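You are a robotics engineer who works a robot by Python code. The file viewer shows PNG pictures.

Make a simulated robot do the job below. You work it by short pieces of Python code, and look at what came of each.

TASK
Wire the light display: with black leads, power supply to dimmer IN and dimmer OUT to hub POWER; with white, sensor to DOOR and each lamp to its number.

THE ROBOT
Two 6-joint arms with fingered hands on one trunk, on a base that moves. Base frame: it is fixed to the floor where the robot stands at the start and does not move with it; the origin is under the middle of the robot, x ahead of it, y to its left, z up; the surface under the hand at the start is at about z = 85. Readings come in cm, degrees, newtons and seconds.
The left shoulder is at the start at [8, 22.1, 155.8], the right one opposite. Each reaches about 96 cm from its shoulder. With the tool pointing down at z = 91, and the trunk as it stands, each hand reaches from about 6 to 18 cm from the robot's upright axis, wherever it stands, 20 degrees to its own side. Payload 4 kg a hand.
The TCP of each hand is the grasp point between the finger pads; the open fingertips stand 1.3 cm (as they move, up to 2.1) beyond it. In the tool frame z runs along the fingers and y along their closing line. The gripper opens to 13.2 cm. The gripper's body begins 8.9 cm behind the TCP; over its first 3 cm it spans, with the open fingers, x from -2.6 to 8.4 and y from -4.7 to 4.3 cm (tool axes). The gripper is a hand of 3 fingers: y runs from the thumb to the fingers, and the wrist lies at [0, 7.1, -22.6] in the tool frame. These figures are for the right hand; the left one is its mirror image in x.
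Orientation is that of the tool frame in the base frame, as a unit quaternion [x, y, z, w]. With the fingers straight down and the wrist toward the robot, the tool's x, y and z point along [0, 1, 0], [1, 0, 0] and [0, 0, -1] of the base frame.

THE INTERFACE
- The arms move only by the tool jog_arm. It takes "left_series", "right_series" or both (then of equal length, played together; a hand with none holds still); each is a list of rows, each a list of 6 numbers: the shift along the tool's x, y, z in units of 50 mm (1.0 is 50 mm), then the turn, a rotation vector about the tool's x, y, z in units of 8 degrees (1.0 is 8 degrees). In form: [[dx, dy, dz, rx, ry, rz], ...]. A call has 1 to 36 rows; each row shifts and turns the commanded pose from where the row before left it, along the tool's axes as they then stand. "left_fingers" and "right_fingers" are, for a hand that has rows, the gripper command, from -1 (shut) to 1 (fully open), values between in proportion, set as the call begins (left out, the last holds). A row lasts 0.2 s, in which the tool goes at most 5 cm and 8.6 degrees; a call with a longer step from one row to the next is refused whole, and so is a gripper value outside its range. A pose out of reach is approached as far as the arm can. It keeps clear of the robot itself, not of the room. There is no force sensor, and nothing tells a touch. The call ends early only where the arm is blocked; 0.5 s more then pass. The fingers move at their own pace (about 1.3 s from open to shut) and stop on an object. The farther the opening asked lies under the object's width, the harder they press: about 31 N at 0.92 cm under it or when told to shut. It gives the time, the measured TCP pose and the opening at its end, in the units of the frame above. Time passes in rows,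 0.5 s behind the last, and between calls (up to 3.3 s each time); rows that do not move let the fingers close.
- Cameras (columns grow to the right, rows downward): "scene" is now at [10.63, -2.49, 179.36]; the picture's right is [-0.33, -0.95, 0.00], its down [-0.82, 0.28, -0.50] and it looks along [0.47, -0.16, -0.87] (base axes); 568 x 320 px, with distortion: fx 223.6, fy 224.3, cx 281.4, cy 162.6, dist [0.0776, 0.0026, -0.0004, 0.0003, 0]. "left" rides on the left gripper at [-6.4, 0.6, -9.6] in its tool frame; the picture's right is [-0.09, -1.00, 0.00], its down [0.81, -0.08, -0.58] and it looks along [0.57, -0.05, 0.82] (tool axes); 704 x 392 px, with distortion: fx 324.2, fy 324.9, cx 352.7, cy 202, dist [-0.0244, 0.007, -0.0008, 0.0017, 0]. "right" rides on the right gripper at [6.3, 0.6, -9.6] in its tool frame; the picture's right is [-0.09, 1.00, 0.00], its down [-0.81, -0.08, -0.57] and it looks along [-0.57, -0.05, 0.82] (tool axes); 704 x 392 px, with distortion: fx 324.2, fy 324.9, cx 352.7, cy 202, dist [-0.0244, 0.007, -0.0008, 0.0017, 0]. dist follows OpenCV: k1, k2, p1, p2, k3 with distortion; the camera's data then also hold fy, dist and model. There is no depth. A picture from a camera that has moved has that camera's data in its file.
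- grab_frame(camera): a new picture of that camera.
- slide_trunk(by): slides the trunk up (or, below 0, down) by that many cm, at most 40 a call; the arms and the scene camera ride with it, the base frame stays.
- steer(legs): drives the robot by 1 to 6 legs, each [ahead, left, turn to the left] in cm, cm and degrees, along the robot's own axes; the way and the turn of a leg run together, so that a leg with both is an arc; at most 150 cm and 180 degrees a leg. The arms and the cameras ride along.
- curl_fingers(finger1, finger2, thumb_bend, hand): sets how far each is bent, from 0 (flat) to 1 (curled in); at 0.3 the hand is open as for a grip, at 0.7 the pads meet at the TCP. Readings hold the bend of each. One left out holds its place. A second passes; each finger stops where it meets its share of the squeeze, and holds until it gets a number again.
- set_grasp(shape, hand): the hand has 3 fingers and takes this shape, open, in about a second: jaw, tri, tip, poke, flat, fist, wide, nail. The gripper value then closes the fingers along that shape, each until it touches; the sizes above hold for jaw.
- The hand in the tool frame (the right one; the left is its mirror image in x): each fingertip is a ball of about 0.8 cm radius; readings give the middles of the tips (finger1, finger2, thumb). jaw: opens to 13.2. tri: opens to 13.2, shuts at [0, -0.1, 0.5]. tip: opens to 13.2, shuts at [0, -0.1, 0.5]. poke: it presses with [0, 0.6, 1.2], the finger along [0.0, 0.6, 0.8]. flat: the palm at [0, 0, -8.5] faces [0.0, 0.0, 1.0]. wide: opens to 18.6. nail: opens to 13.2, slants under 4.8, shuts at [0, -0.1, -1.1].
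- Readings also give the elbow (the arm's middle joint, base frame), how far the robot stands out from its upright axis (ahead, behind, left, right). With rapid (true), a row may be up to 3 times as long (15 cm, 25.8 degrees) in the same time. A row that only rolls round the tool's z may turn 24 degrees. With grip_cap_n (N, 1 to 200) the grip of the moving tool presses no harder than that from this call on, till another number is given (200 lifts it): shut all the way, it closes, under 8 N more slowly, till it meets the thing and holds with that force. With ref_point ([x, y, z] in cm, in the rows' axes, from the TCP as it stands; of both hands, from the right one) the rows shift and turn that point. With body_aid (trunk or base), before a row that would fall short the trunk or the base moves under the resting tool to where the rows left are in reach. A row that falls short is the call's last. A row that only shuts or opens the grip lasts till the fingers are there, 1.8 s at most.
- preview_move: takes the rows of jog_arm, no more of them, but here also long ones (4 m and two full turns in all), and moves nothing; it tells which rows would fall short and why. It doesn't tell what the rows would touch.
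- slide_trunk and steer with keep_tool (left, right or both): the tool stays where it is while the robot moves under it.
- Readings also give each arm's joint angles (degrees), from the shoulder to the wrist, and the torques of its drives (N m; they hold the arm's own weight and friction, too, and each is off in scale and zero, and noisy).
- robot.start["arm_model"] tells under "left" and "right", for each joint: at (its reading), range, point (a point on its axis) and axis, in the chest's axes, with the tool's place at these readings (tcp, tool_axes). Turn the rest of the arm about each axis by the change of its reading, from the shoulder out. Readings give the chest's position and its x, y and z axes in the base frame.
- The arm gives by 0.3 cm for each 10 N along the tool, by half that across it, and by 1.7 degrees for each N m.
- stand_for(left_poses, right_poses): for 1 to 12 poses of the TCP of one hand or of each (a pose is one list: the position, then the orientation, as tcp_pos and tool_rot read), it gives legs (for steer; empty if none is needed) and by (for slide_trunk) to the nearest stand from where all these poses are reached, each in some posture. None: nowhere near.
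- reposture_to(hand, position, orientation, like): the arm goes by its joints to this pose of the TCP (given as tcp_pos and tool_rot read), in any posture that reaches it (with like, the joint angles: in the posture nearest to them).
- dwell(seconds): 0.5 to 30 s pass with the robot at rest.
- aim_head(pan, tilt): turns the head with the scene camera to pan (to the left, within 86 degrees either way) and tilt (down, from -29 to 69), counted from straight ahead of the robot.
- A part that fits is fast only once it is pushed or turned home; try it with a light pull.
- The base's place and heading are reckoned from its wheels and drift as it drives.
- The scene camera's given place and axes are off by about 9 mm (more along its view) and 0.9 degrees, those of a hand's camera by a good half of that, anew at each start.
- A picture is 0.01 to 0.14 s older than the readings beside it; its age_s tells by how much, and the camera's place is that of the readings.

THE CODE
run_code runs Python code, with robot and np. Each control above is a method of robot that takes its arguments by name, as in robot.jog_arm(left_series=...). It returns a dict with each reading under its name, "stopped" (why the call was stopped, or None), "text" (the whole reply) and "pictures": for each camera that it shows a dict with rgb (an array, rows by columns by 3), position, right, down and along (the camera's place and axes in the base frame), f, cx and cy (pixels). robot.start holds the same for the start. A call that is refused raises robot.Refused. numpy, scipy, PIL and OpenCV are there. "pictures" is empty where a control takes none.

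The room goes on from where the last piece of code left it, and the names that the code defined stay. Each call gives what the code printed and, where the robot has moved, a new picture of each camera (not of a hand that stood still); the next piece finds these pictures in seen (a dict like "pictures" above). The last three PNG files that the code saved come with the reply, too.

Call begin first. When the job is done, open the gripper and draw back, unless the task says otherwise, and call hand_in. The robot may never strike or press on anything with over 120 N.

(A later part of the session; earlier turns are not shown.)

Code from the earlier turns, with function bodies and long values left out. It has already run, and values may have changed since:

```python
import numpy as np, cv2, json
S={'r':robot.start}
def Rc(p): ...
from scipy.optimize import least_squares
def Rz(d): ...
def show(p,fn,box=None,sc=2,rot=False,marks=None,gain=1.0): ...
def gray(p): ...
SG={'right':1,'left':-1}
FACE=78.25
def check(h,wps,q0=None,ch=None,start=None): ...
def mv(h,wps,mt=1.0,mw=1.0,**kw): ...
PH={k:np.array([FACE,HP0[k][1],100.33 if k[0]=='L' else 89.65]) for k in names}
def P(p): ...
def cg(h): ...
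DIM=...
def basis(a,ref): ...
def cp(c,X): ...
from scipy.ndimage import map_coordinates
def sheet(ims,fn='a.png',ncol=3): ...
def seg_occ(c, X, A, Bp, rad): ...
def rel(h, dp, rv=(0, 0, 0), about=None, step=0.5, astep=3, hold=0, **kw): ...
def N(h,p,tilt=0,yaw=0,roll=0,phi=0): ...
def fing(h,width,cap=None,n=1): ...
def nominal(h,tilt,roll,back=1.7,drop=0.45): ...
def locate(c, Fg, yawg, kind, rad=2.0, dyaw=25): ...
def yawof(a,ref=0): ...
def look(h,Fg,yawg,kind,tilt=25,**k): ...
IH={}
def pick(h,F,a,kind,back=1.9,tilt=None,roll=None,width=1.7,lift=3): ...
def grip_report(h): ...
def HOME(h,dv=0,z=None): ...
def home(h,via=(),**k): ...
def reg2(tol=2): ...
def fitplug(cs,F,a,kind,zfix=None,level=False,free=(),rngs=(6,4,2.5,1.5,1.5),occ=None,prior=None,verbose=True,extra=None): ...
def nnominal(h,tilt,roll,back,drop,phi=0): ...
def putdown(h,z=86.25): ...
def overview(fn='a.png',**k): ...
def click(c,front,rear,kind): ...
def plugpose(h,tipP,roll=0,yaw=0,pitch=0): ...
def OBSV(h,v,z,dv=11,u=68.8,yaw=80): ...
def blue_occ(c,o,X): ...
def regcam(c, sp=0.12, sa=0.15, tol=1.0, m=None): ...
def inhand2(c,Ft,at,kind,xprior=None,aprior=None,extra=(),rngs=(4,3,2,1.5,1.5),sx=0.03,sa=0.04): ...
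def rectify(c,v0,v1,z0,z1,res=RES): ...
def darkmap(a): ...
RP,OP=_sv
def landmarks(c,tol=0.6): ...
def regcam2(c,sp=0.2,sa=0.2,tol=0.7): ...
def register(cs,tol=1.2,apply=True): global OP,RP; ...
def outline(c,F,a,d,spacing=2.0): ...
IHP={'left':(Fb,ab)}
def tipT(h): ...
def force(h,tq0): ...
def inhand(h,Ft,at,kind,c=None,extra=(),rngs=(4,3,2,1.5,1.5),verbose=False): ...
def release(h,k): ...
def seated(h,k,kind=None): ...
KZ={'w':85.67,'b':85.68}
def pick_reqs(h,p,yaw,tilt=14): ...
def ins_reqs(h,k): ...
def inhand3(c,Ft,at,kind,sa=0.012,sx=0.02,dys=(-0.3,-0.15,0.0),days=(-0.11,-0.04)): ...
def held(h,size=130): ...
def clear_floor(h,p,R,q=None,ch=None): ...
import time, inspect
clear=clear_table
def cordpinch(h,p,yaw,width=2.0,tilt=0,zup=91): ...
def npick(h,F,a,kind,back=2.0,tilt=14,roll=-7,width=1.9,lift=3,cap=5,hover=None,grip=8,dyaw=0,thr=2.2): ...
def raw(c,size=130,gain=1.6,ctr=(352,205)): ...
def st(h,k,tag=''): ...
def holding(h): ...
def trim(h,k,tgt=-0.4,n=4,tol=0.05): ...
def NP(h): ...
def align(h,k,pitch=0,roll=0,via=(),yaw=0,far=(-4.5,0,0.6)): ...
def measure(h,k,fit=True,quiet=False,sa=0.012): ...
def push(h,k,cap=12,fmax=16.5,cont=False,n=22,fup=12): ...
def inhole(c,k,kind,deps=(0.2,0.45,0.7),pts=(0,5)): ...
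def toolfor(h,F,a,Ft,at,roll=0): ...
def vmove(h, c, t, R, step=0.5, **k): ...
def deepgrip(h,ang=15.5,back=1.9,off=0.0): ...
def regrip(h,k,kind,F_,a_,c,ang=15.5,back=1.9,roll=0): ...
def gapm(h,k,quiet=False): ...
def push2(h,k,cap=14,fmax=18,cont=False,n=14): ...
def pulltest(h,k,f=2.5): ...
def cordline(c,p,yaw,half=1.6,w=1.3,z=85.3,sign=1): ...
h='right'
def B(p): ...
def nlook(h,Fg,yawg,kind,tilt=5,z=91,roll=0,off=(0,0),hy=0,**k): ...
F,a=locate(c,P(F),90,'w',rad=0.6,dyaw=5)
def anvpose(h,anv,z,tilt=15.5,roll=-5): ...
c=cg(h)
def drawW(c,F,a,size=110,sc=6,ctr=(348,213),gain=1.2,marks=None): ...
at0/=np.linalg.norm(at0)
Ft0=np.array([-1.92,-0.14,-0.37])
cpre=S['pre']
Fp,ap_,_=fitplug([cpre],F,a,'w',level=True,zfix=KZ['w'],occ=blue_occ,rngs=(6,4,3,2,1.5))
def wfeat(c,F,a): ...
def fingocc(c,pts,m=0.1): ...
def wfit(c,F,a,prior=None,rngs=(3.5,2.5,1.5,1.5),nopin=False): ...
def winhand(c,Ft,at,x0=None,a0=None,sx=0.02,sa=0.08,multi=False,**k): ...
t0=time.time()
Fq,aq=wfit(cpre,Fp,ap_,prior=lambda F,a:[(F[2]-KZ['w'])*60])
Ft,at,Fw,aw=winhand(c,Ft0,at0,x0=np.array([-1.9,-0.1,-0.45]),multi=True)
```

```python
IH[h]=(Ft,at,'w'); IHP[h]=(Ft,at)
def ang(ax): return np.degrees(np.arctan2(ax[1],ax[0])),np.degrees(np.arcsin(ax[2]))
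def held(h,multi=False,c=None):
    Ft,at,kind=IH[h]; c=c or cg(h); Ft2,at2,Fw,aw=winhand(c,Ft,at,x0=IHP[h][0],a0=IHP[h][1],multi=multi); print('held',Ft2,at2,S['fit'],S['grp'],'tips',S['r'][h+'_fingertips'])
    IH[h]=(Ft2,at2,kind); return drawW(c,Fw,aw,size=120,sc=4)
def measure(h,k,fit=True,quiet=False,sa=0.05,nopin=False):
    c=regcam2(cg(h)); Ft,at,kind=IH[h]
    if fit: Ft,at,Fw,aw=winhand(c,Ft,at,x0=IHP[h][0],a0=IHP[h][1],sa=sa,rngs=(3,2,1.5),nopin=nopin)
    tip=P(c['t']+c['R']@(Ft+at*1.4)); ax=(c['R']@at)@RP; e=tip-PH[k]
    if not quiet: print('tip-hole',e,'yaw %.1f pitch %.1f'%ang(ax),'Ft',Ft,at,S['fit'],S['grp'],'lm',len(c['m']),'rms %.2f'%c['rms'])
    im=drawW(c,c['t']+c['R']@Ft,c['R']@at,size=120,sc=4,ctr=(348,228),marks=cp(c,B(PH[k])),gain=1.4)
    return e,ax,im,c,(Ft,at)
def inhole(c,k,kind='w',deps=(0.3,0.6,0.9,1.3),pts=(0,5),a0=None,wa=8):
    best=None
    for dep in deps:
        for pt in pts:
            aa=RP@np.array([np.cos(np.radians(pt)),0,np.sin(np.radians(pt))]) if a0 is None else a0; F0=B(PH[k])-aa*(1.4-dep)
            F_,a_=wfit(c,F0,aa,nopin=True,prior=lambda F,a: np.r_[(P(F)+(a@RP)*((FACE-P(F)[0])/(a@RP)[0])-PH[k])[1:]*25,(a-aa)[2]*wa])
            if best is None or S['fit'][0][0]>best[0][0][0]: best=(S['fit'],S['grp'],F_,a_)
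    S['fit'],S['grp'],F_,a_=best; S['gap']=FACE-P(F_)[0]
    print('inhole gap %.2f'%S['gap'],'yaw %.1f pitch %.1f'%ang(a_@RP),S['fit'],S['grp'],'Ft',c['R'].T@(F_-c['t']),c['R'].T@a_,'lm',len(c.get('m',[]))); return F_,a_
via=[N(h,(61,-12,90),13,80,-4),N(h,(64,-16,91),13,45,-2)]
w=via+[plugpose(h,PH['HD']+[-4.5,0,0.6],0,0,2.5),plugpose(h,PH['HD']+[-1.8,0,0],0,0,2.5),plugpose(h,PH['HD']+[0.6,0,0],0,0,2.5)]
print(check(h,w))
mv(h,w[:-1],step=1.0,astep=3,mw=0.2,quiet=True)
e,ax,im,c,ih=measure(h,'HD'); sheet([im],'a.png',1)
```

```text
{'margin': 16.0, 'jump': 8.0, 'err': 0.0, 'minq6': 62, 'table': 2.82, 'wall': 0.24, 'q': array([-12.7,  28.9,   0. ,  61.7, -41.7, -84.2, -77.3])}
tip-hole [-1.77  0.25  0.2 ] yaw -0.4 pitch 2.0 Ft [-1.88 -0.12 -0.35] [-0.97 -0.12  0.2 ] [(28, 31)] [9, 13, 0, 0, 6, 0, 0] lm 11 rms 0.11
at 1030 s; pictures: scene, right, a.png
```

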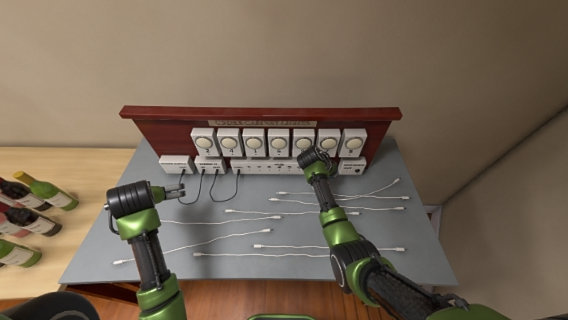

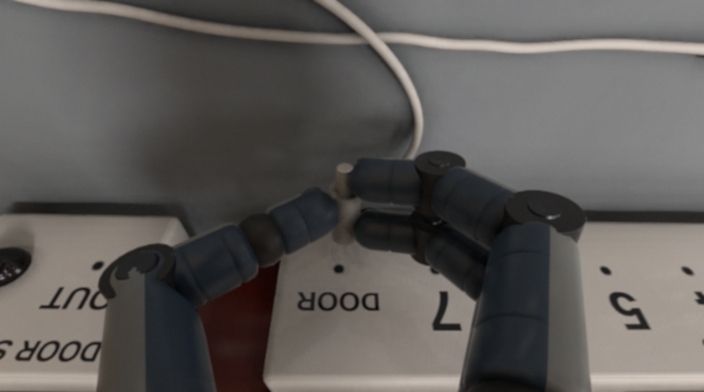

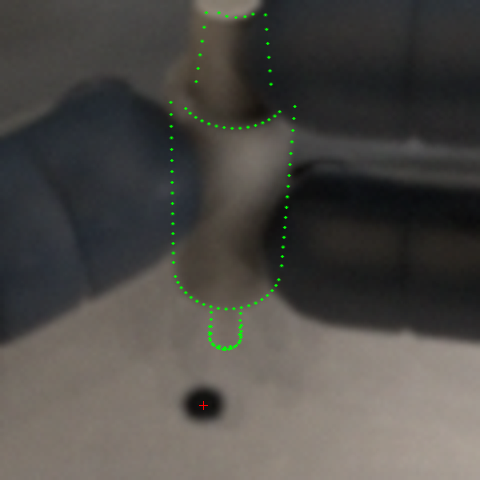

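```python
def enh(c,size=100,ctr=(346,220),sc=7,lo=None,hi=None):
    x,y=ctr; s=size//2; a_=cv2.GaussianBlur(c['rgb'][y-s:y+s,x-s:x+s].astype(np.float32),(0,0),0.5); lo=np.percentile(a_,25) if lo is None else lo; hi=np.percentile(a_,99.5) if hi is None else hi
    return cv2.resize(np.clip((a_-lo)/(hi-lo)*255,0,255).astype(np.uint8),None,fx=sc,fy=sc,interpolation=cv2.INTER_CUBIC)
def avgpic(h,n=4):
    cs=[cg(h) for i in range(n)]; c=dict(cs[-1]); c['rgb']=np.mean([x['rgb'].astype(np.float32) for x in cs],0); return c
ca=avgpic(h); 
def dots(im,c,F,a,size=100,ctr=(346,220),sc=7):
    im=im.copy(); box=np.array(ctr)-size//2
    for x in wfeat(c,F,a)[1]: cv2.circle(im,tuple(np.round(((x-box+.5)*sc-.5)*8).astype(int).tolist()),8,(0,255,0),-1,cv2.LINE_AA,3)
    return im
Ft,at,_=IH[h]; e1=enh(ca)
sheet([e1,dots(e1,ca,ca['t']+ca['R']@Ft,ca['R']@at)],'a.png',2)
```

```text
at 1030 s; pictures: a.png
```

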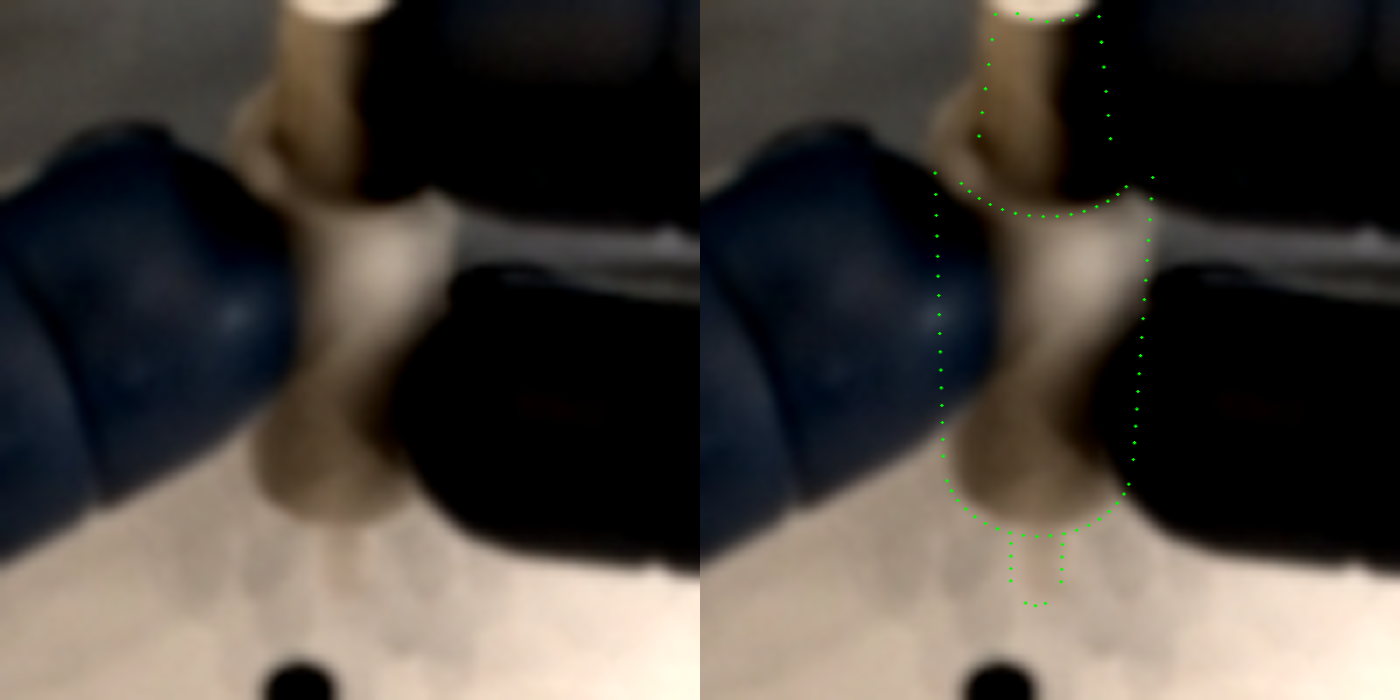

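```python
IH[h]=ih+('w',)
rel(h,(-0.6-e[0],-e[1],0.42-e[2]),about=tipT(h),step=0.4)
e,ax,im,c,ih=measure(h,'HD'); IH[h]=ih+('w',); Ft,at=ih
e1=enh(c,size=60,ctr=(345,245),sc=11,lo=10); sheet([e1,dots(e1,c,c['t']+c['R']@Ft,c['R']@at,size=60,ctr=(345,245),sc=11)],'a.png',2); print(cp(c,B(PH['HD'])),cp(c,c['t']+c['R']@tipT(h)))
```

```text
tip-hole [-0.6   0.01  0.35] yaw 0.2 pitch 2.5 Ft [-1.89 -0.1  -0.37] [-0.98 -0.11  0.19] [(17, 20)] [9, 0, 0, 1, 4, 0, 3] lm 9 rms 0.14
[[344.25 253.93]] [[344.48 253.47]]
at 1032 s; pictures: scene, right, a.png
```

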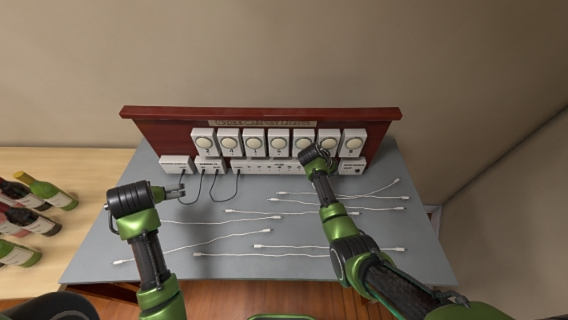

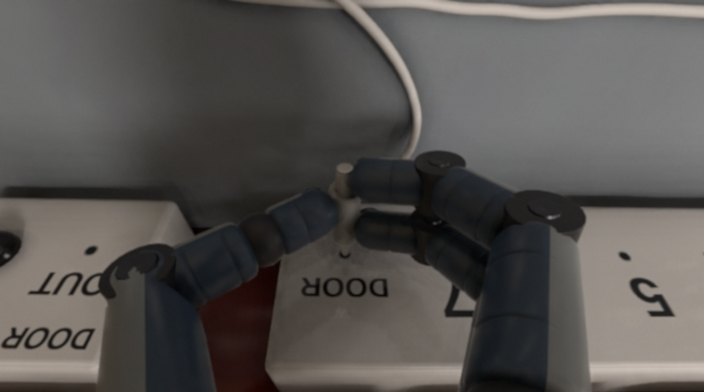

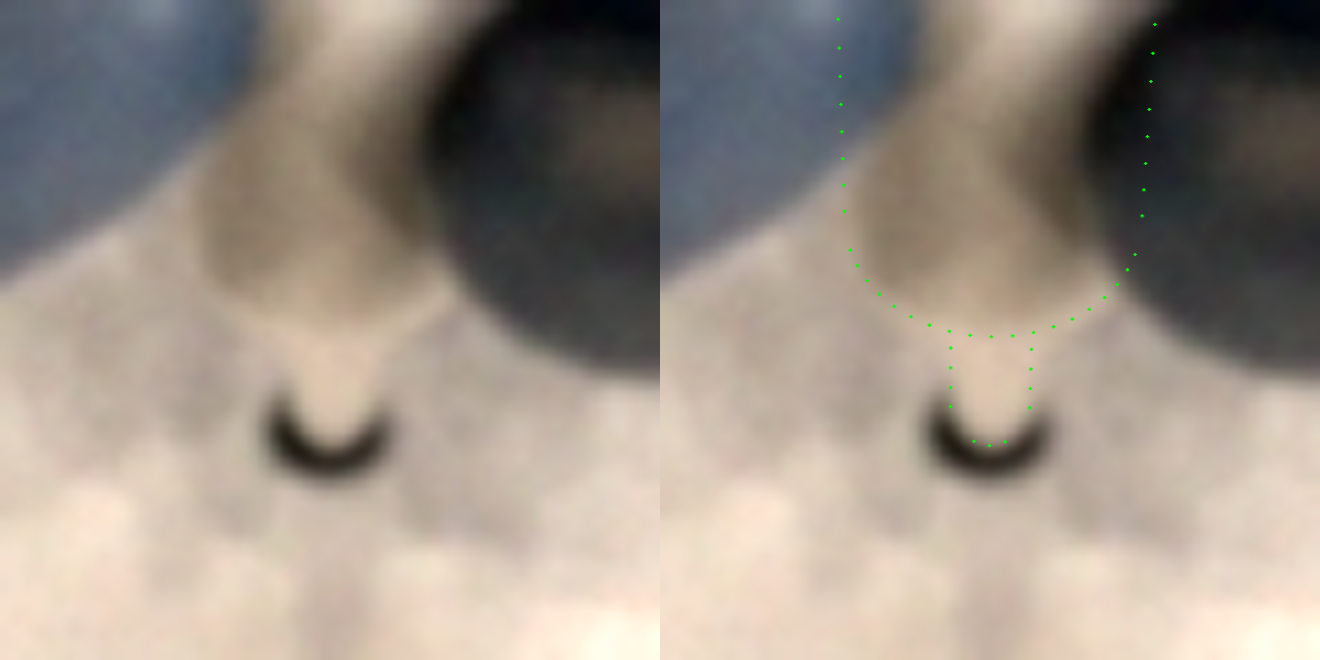

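```python
IHP[h]=ih
def feed(h,k,fmax=6,dmax=0.9,n=12,cont=False):
    ims=[]
    if not cont:
        for tgt in (-0.45,-0.35,-0.3):
            e,ax,im,c,ih=measure(h,k,fit=False,quiet=True)
            if tgt>-0.4 and max(abs(e[1]),abs(e[2]))<0.04: break
            g=0.75 if tgt>-0.4 else 1
            rel(h,((tgt-e[0])*g,-e[1]*g,-e[2]*g),about=tipT(h),step=0.4)
        S['tq0']=None
    for i in range(n):
        e,ax,im,c,ih=measure(h,k,fit=False,quiet=True); g=0.6*(e[0]<-0.05)
        if S['tq0'] is not None:
            f_=force(h,S['tq0']); S['f']=f_; cl=clear(h,c['t'],c['R'])[1]; S['e']=e; S['c']=c
            print('e',e,'F',f_.round(1),'yaw %.1f pitch %.1f'%ang(ax),'clear %.2f'%cl,'lm',len(c['m'])); ims.append(enh(c,size=100,sc=4.8,lo=10))
            if f_[0]<-fmax or e[0]>dmax or cl<-0.3 or not holding(h): break
        rel(h,(0.2,-e[1]*g,-e[2]*g),about=tipT(h),step=0.3)
        if S['tq0'] is None: S['tq0']=np.array(S['r'][h+'_joint torques'])
    return ims
ims=feed(h,'HD'); sheet(ims[-8:],'a.png',4)
```

```text
e [-0.13  0.03 -0.  ] F [0. 0. 0.] yaw 0.3 pitch 2.6 clear 1.01 lm 9
e [ 0.09 -0.02  0.02] F [-0.7  0.3  0.3] yaw 0.2 pitch 2.5 clear 0.77 lm 8
e [0.25 0.01 0.02] F [-2.  -0.4  0.4] yaw 0.2 pitch 2.5 clear 0.62 lm 8
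e [ 0.34 -0.03 -0.04] F [-3.8  0.7  0.7] yaw 0.2 pitch 2.5 clear 0.53 lm 8
e [ 0.45 -0.06 -0.04] F [-5.2 -0.1 -0.6] yaw 0.2 pitch 2.5 clear 0.42 lm 8
e [ 0.53 -0.03 -0.07] F [-7.9  0.1  0.3] yaw 0.2 pitch 2.4 clear 0.33 lm 8
at 1038 s; pictures: scene, right, a.png
```

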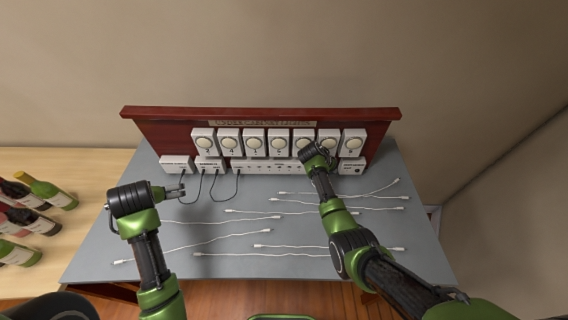

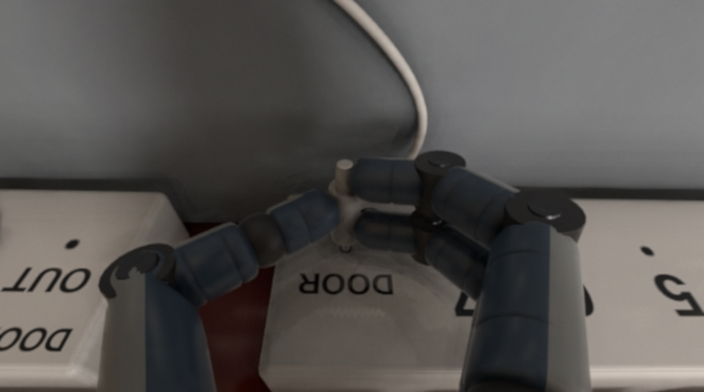

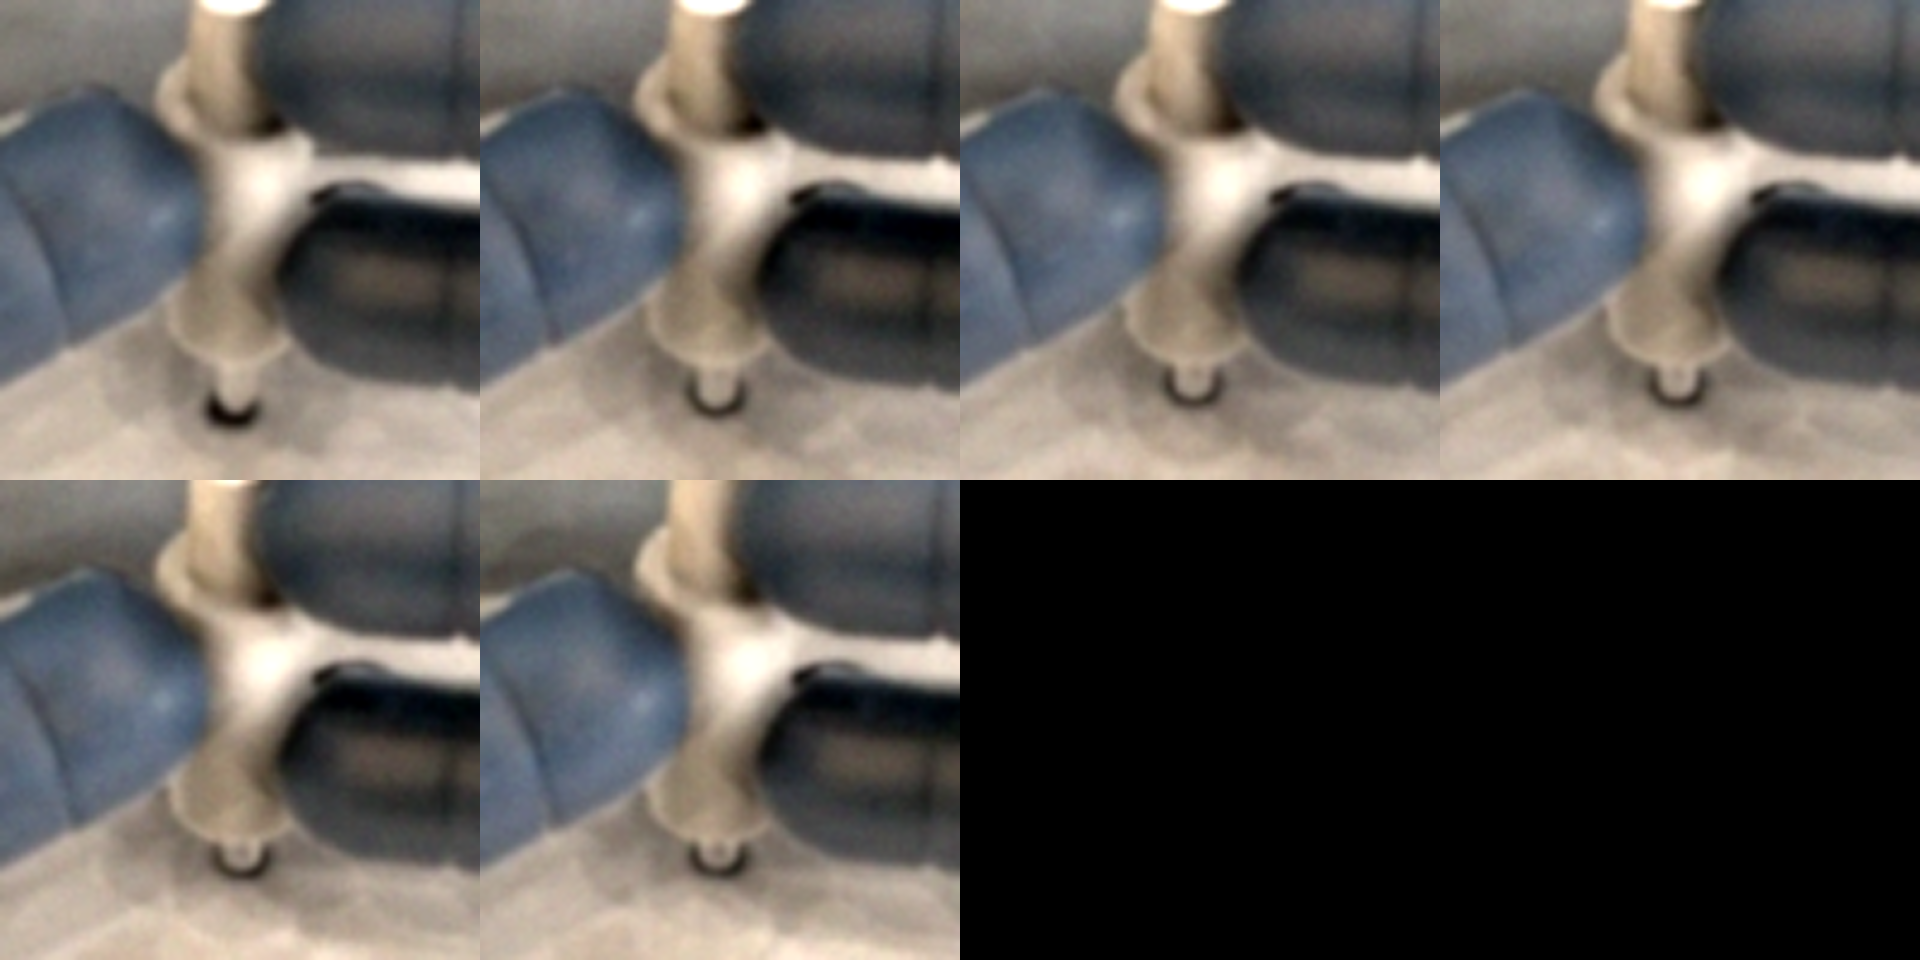

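```python
c=regcam2(cg(h)); F_,a_=inhole(c,'HD',deps=(0.2,0.45),pts=(2,7))
e1=enh(c,size=110,ctr=(346,210),lo=10); sheet([e1,dots(e1,c,F_,a_,size=110,ctr=(346,210))],'a.png',2)
```

```text
inhole gap 0.76 yaw -0.7 pitch 8.1 [(17, 21)] [8, 7, 0, 0, 2, 0, 0] Ft [-2.01 -0.07 -0.36] [-0.99 -0.13  0.09] lm 8
at 1038 s; pictures: a.png
```

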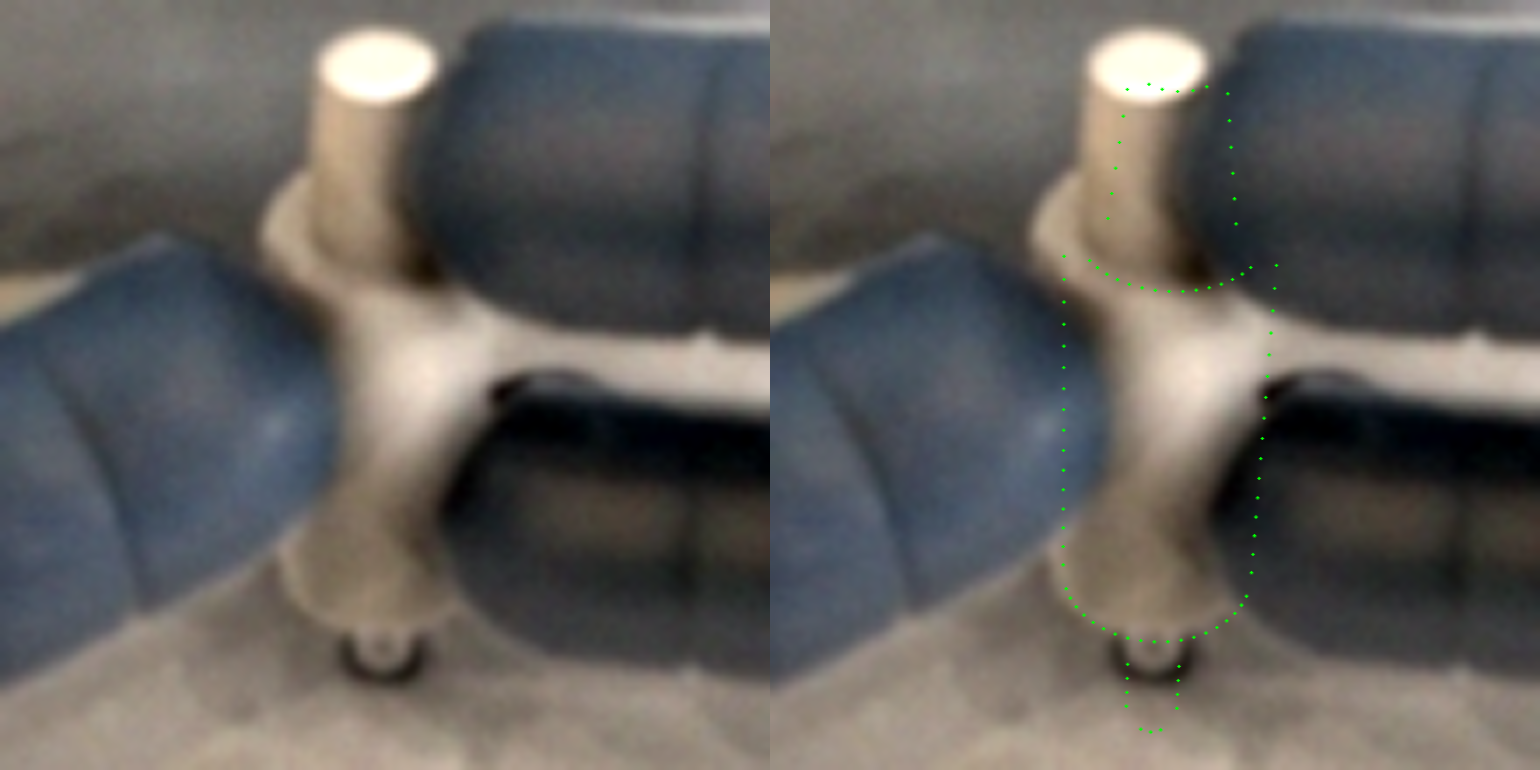

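```python
d=DIM['w']; rows=[]
for t in np.arange(-56,57,8): rows.append((-2.56,0.53,t,0,-1,0,0))
for t in np.arange(-72,73,8): rows.append((0,d['r'],t,0,1,0,1))
for t in np.arange(-75,76,15): rows.append((-3.57,0.25,t,0,-1,0,2))
for t in np.arange(105,256,25): rows.append((-3.57,0.25,t,0,-1,0,7))
for sg in (-1,1):
    for f in np.linspace(0.1,0.9,6): rows.append((-d['L']-d['sl']*f,0.355+(0.25-0.355)*f,90*sg,1,sg,0,3))
    for s in np.linspace(-2.4,-0.05,16): rows.append((s,d['r'],87*sg,1,sg,0,4))
    for s in np.linspace(0.85,1.25,4): rows.append((s,0.16,90*sg,1,sg,0,5))
    for t in np.arange(95,136,10): rows.append((-2.54,0.555,t*sg,0,-1,0,8))
for t in (-35,0,35): rows.append((1.36,0.11,t,0,1,0,6))
S['WSP']=np.array(rows,float)
def wfit(c,F,a,prior=None,rngs=(3.5,2.5,1.5,1.5),nopin=False):
    if 'lg2' not in c: c['lg2']=np.log(cv2.GaussianBlur(gray(c).astype(np.float32),(0,0),0.65)+40)*110
    F=np.array(F,float); a=a/np.linalg.norm(a)
    for rng in rngs:
        pts,uv,n,pol,grp=wfeat(c,F,a); ts=np.arange(-rng-1,rng+1.01,0.25); X=uv[:,None]+ts[None,:,None]*n[:,None]
        I=map_coordinates(c['lg2'],[X[...,1],X[...,0]],order=1,mode='nearest'); D=I[:,4:]-I[:,:-4]; tt=ts[2:-2]
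        Sx=np.abs(D); j=(Sx*np.exp(-0.5*(tt/(rng*0.9))**2)).argmax(1); off=np.zeros(len(uv)); st=np.zeros(len(uv))
        for i,jj in enumerate(j):
            lo,hi=max(0,jj-4),min(len(tt),jj+5); w=np.maximum(np.sign(D[i,jj])*D[i,lo:hi]-0.6*Sx[i,jj],0)
            if w.sum()>0 and 1<jj<len(tt)-2: off[i]=(w*tt[lo:hi]).sum()/w.sum(); st[i]=Sx[i,jj]
        o=np.c_[np.zeros((len(uv),3)),uv,n]; pw=0.6*(not nopin)*(rng<3)
        w=np.clip((st-1.2)/4,0,1)*~(fingocc(c,pts,0.04)|blue_occ(c,o,pts))*np.array([0.9,1,1.1,0.7,0.8,pw,pw,0.7,0.7])[grp]; tg=uv+off[:,None]*n
        e1,e2=basis(a,np.array([0.01,0.02,1.])); sc=max(0.35,rng/4)
        def un(x): aa=a+x[3]*e1+x[4]*e2; return F+x[:3],aa/np.linalg.norm(aa)
        def raw_(x): return ((wfeat(c,*un(x))[1]-tg)*n).sum(1)
        def res(x):
            e=raw_(x); out=[w*np.sign(e)*sc*np.sqrt(np.log1p((e/sc)**2)),x*0.5]
            if prior: out.append(prior(*un(x)))
            return np.concatenate(out)
        s=least_squares(res,np.zeros(5),max_nfev=12); E=raw_(s.x); F,a=un(s.x)
    good=(w>0.2)&(np.abs(E)<0.7); S['fit']=[(int(good.sum()),int((w>0.2).sum()))]; S['grp']=np.bincount(grp[good],minlength=9).tolist()
    return F,a
def wscore(c,F,a,nopin=True):
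    if 'lg2' not in c: c['lg2']=np.log(cv2.GaussianBlur(gray(c).astype(np.float32),(0,0),0.65)+40)*110
    pts,uv,n,pol,grp=wfeat(c,F,a); sm=lambda k: map_coordinates(c['lg2'],[uv[:,1]+k*n[:,1],uv[:,0]+k*n[:,0]],order=1,mode='nearest')
    if 'vis' not in c: c['vis']=~fingocc(c,pts,0.1)
    return (np.minimum(np.abs(sm(0.7)-sm(-0.7)),9)*c['vis']*~(nopin&((grp==5)|(grp==6)))).sum()
def inhole(c,k,kind='w',deps=np.arange(0.1,1.5,0.1),pts=np.arange(-4,12,2),yws=np.arange(-6,6.1,1.5),a0=None,wa=4,top=3):
    cand=[]; c.pop('vis',None); wscore(c,B(PH[k])-RP[:,0]*(1.4-np.mean(deps)),RP[:,0])
    for dep in deps:
        for pt in pts:
            for y in yws:
                aa=RP@Rz(y)@np.array([np.cos(np.radians(pt)),0,np.sin(np.radians(pt))]); F0=B(PH[k])-aa*(1.4-dep); cand.append((wscore(c,F0,aa),F0,aa))
    cand.sort(key=lambda x:-x[0]); best=None
    for s,F0,aa in cand[:top]:
        F_,a_=wfit(c,F0,aa,nopin=True,rngs=(2,1.5),prior=lambda F,a: np.r_[(P(F)+(a@RP)*((FACE-P(F)[0])/(a@RP)[0])-PH[k])[1:]*25,(a-aa)[2]*wa])
        if best is None or S['fit'][0][0]>best[0][0][0]: best=(S['fit'],S['grp'],F_,a_)
    S['fit'],S['grp'],F_,a_=best; S['gap']=FACE-P(F_)[0]
    print('inhole gap %.2f'%S['gap'],'yaw %.1f pitch %.1f'%ang(a_@RP),S['fit'],S['grp'],'Ft',c['R'].T@(F_-c['t']),c['R'].T@a_,'lm',len(c.get('m',[]))); return F_,a_
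t0=time.time(); F_,a_=inhole(c,'HD',deps=np.arange(0.1,0.9,0.1)); print(time.time()-t0)
Fq,aq=wfit(cpre,Fp,ap_,prior=lambda F,a:[(F[2]-KZ['w'])*60]); print(P(Fq),aq@RP,S['fit'],S['grp'])
e1=enh(c,size=110,ctr=(346,210),lo=10); sheet([e1,dots(e1,c,F_,a_,size=110,ctr=(346,210))],'a.png',2)
```

```text
inhole gap 0.79 yaw 1.5 pitch 7.6 [(39, 65)] [5, 16, 9, 5, 3, 0, 0, 1, 0] Ft [-1.97 -0.1  -0.38] [-0.99 -0.09  0.1 ] lm 8
1.046304702758789
[71.42  7.74 85.67] [0.02 1.   0.02] [(72, 114)] [14, 19, 9, 6, 14, 3, 0, 1, 6]
at 1038 s; pictures: a.png
```

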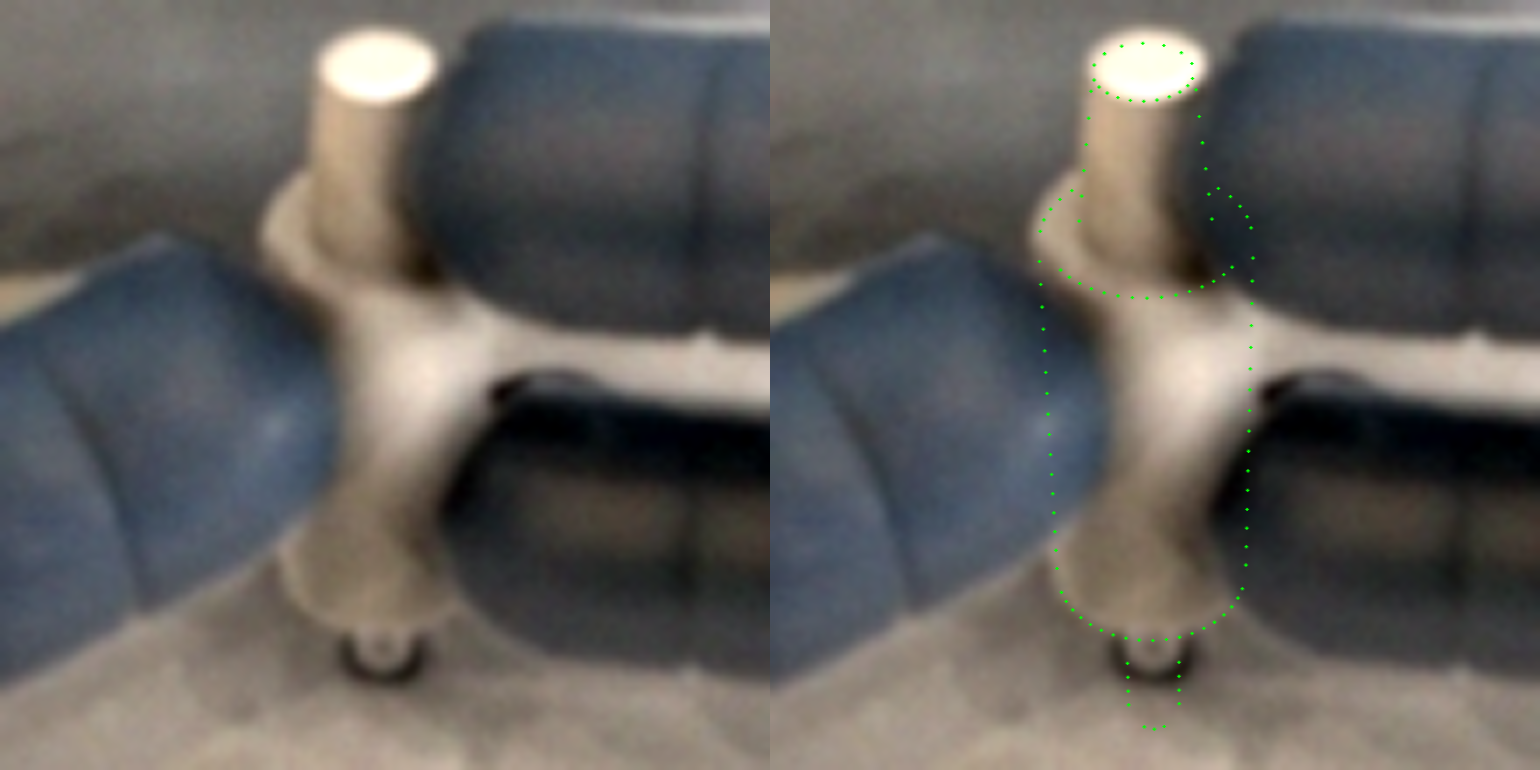

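```python
rel(h,(-0.25,0,0)); print(force(h,S['tq0']))
fing(h,1.9)
c=regcam2(cg(h)); F_,a_=inhole(c,'HD',deps=np.arange(0.1,0.9,0.1),pts=np.arange(0,16,2))
e1=enh(c,size=110,ctr=(346,210),lo=10); sheet([e1,dots(e1,c,F_,a_,size=110,ctr=(346,210))],'a.png',2)
```

```text
[-3.31 -0.22 -0.43]
inhole gap 0.79 yaw 1.8 pitch 5.9 [(52, 99)] [2, 19, 10, 3, 13, 0, 0, 1, 4] Ft [-1.85 -0.16 -0.38] [-0.99 -0.09  0.14] lm 7
at 1040 s; pictures: scene, right, a.png
```

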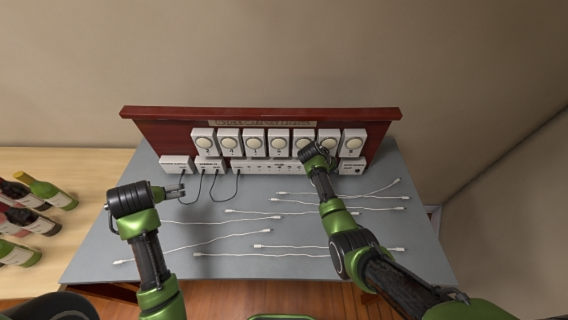

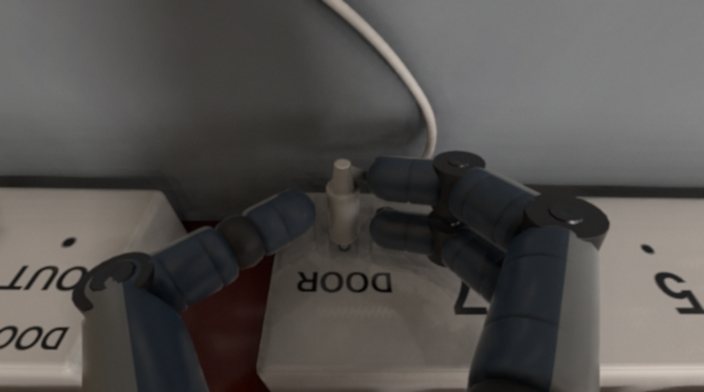

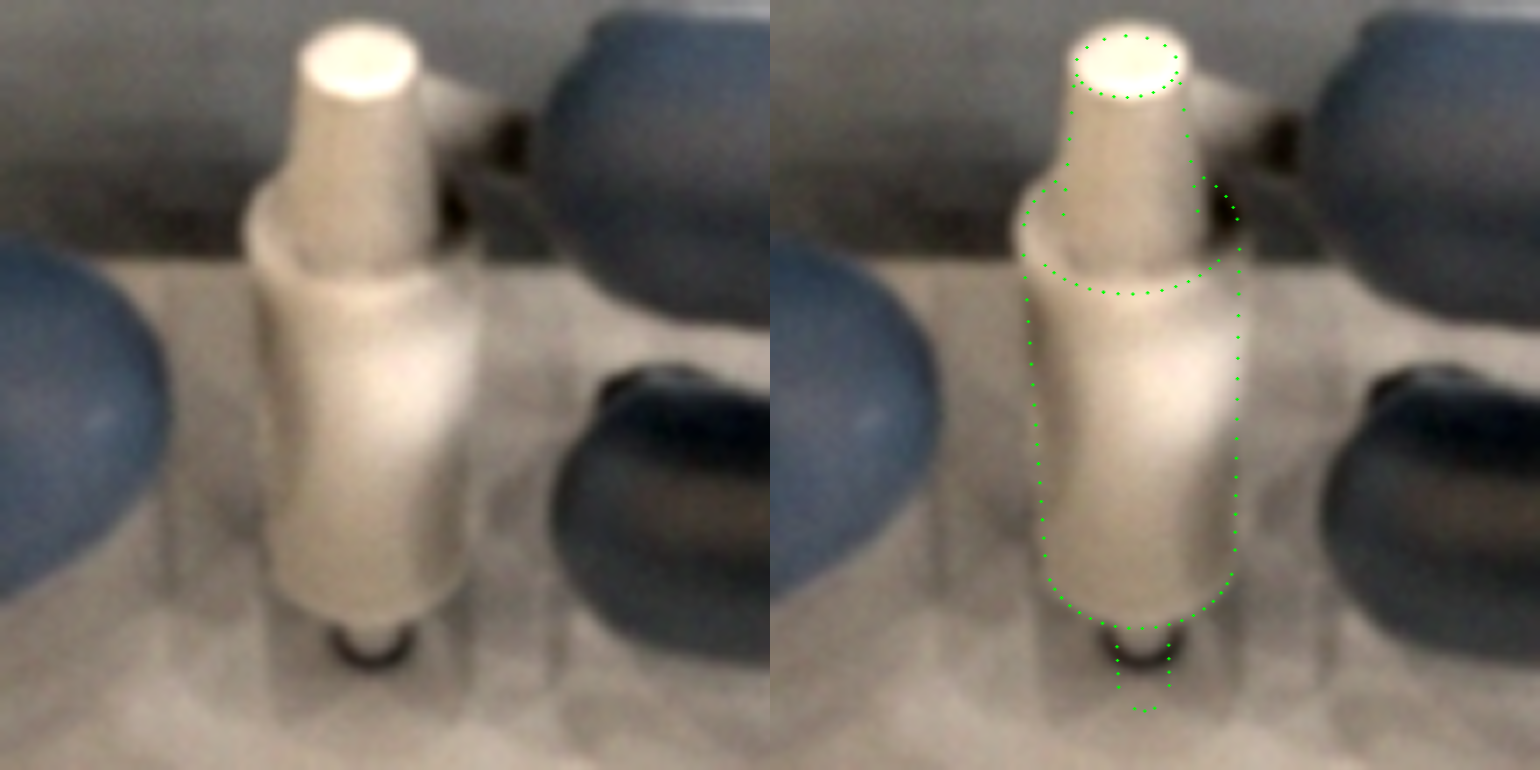

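```python
def deepgrip(h,ang=15.5,back=1.9,off=0.0):
    s=SG[h]; at=np.array([-s*np.cos(np.radians(ang)),-0.09,np.sin(np.radians(ang))]); at/=np.linalg.norm(at)
    return np.array([0,0.05,-1.17+off])+at*back,at
def near(k,F_,a_):
    y,p_=ang(a_@RP); dep=1.4-(FACE-P(F_)[0]); return dict(deps=np.clip(dep+np.arange(-0.2,0.21,0.1),0.05,1.45),pts=p_+np.arange(-4,4.1,2),yws=y+np.arange(-3,3.1,1.5))
def regrip(h,k,F_,a_,c,ang_=16,back=1.95,roll=0,off=0.15):
    Ft,at=deepgrip(h,ang_,back,off)
    for it in range(2):
        t,R=toolfor(h,F_,a_,Ft,at,roll)
        if it and np.linalg.norm(t-c['t'])<0.12: break
        vmove(h,c,t,R,step=0.4)
        c=regcam2(cg(h)); F_,a_=inhole(c,k,**near(k,F_,a_))
    S['open']=c
    fing(h,0,cap=5); fing(h,0,cap=10); c=regcam2(cg(h)); F_,a_=inhole(c,k,**near(k,F_,a_))
    IH[h]=(c['R'].T@(F_-c['t']),c['R'].T@a_,'w'); IHP[h]=IH[h][:2]; print(S['r'][h+'_fingertips'])
    return F_,a_,c
def pic(c,F_=None,a_=None,size=110,ctr=(348,215),sc=4):
    e1=enh(c,size=size,ctr=ctr,lo=10,sc=sc); return e1 if F_ is None else dots(e1,c,F_,a_,size=size,ctr=ctr,sc=sc)
F_,a_,c=regrip(h,'HD',F_,a_,c,off=0.2)
sheet([pic(S['open'],sc=6),pic(c,F_,a_,sc=6)],'a.png',2)
```

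```text
inhole gap 0.82 yaw 2.6 pitch 5.3 [(57, 92)] [9, 15, 5, 6, 16, 0, 0, 4, 2] Ft [-1.83 -0.03 -0.47] [-0.96 -0.08  0.28] lm 7
inhole gap 0.74 yaw 2.3 pitch 3.7 [(45, 63)] [12, 13, 3, 7, 6, 0, 0, 4, 0] Ft [-1.9  -0.06 -0.47] [-0.95 -0.08  0.31] lm 8
[[1.26, 1.07, -1.14], [-1.18, 1.18, -1.04], [0.01, -1.18, -1.2]]
at 1043 s; pictures: scene, right, a.png
```

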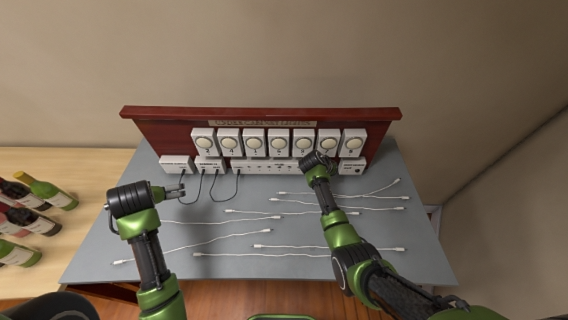

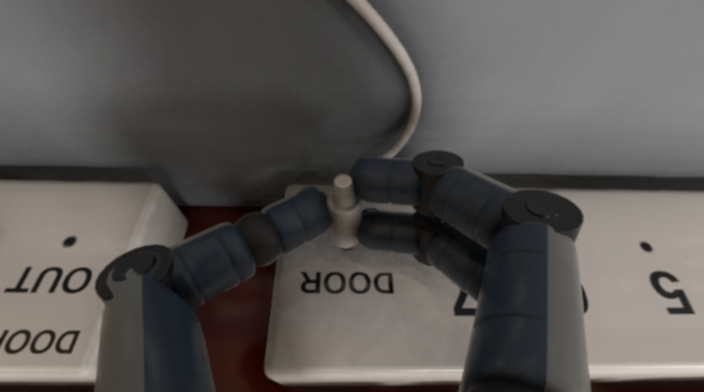

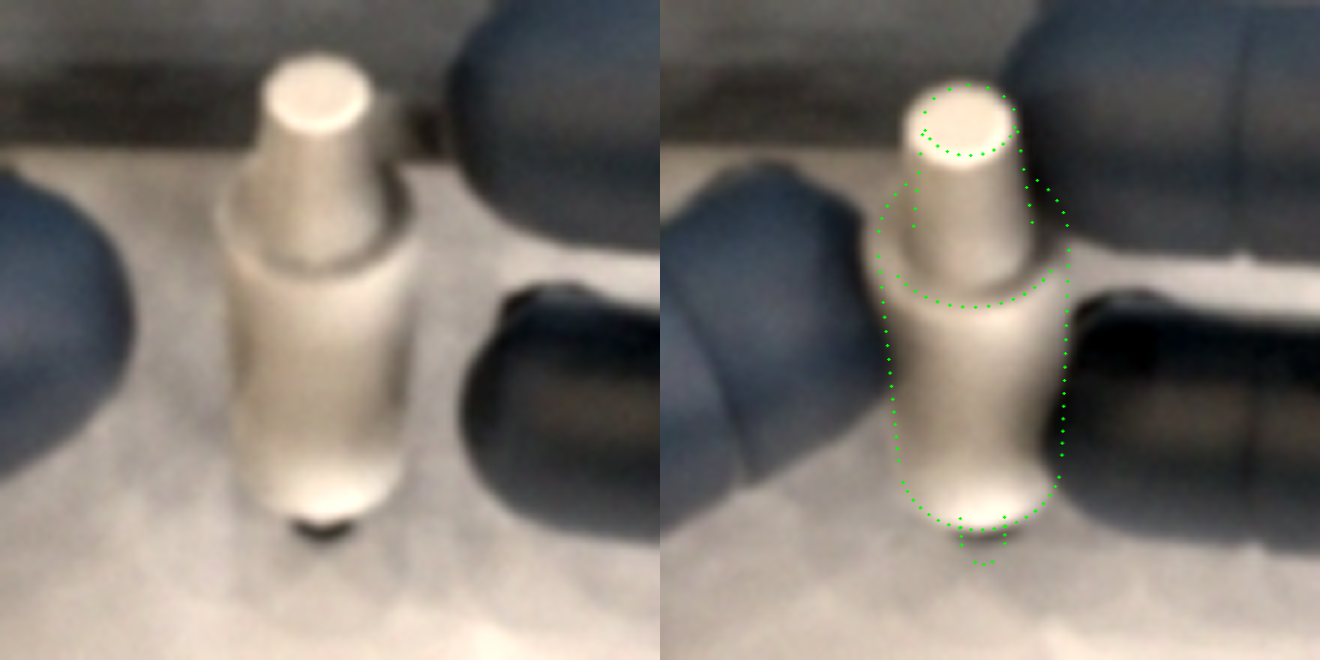

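```python
src=inspect.getsource(wfit)
src=src.replace("if 'lg2' not in c: c['lg2']=np.log(cv2.GaussianBlur(gray(c).astype(np.float32),(0,0),0.65)+40)*110","if 'lin' not in c: c['lin']=cv2.GaussianBlur((gray(c).astype(np.float32)/255)**2.2,(0,0),0.65)")
src=src.replace("I=map_coordinates(c['lg2'],[X[...,1],X[...,0]],order=1,mode='nearest'); D=I[:,4:]-I[:,:-4]","I=map_coordinates(c['lin'],[X[...,1],X[...,0]],order=1,mode='nearest'); D=(I[:,4:]-I[:,:-4])/(I.mean(1)[:,None]+0.012)*40")
exec(src); WFIT_SRC=src
Fq,aq=wfit(cpre,Fp,ap_,prior=lambda F,a:[(F[2]-KZ['w'])*60]); print(P(Fq),aq@RP,S['fit'],S['grp'])
F_,a_=inhole(c,'HD',**near('HD',F_,a_))
def push2(h,k,F_,a_,c,cap=14,fmax=16,n=16,level=True,tp=0.0):
    if level:
        y,p_=ang(a_@RP); hole=c['R'].T@(B(PH[k])-c['t'])
        rel(h,(0,0,0),(0,np.clip(p_-tp,-7,7),np.clip(-y,-4,4)),about=hole,astep=1.5); S['tq0']=None
    fing(h,0,cap=cap); ims=[]; ok=False; Ft,at,_=IH[h]
    for i in range(n):
        rel(h,(0.22,0,0.01),step=0.3)
        if S['tq0'] is None: S['tq0']=np.array(S['r'][h+'_joint torques'])
        c=regcam2(cg(h)); Fw=P(c['t']+c['R']@Ft); gap=FACE-Fw[0]; f_=force(h,S['tq0']); S['f']=f_
        print('gap %.2f off'%gap,(Fw-PH[k])[1:],'yaw %.1f pitch %.1f'%ang((c['R']@at)@RP),'F',f_.round(1),'clear %.2f'%clear(h,c['t'],c['R'])[1],'lm',len(c['m']))
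        if gap<0.15 and f_[0]<-10: ok=True; break
        if f_[0]<-fmax or not holding(h): break
    F_,a_=inhole(c,k,**near(k,c['t']+c['R']@Ft,c['R']@at)); ok=ok and S['gap']<0.15
    print('HOME' if ok else 'NOT HOME'); return ok,F_,a_,c
IH[h]=(c['R'].T@(F_-c['t']),c['R'].T@a_,'w')
ok,F_,a_,c=push2(h,'HD',F_,a_,c); sheet([pic(c,sc=6),pic(c,F_,a_,sc=6)],'a.png',2)
```

```text
[71.42  7.71 85.67] [ 0.01  1.   -0.  ] [(71, 116)] [12, 19, 8, 12, 5, 4, 2, 3, 6]
inhole gap 0.85 yaw 3.2 pitch 1.9 [(49, 71)] [6, 13, 10, 4, 9, 0, 0, 5, 2] Ft [-1.81 -0.06 -0.53] [-0.94 -0.07  0.34] lm 8
gap 0.79 off [-0.01 -0.  ] yaw 0.2 pitch -0.4 F [0. 0. 0.] clear 0.84 lm 8
gap 0.58 off [0.04 0.05] yaw 0.1 pitch -0.4 F [ 0.7 -1.2 -2.6] clear 0.63 lm 9
gap 0.50 off [0.02 0.04] yaw 0.1 pitch -0.4 F [-2.7 -0.1 -0.9] clear 0.55 lm 9
gap 0.37 off [0.03 0.01] yaw 0.2 pitch -0.4 F [-3.8 -1.5 -2.2] clear 0.42 lm 8
gap 0.29 off [ 0.04 -0.02] yaw 0.2 pitch -0.4 F [-6.7 -1.1 -1. ] clear 0.34 lm 8
gap -0.04 off [ 0.04 -0.03] yaw 0.2 pitch -0.4 F [-4.7 -1.5 -1.6] clear 0.01 lm 8
gap -0.10 off [ 0.05 -0.03] yaw 0.2 pitch -0.4 F [-7.2 -1.5 -1.9] clear -0.05 lm 8
gap -0.11 off [ 0.04 -0.04] yaw 0.3 pitch -0.6 F [-11.8   0.1  -3.3] clear -0.06 lm 9
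inhole gap 0.13 yaw -1.9 pitch -2.3 [(53, 73)] [7, 4, 11, 6, 13, 0, 0, 7, 5] Ft [-1.6  -0.09 -0.67] [-0.92 -0.1   0.37] lm 9
HOME
at 1048 s; pictures: scene, right, a.png
```

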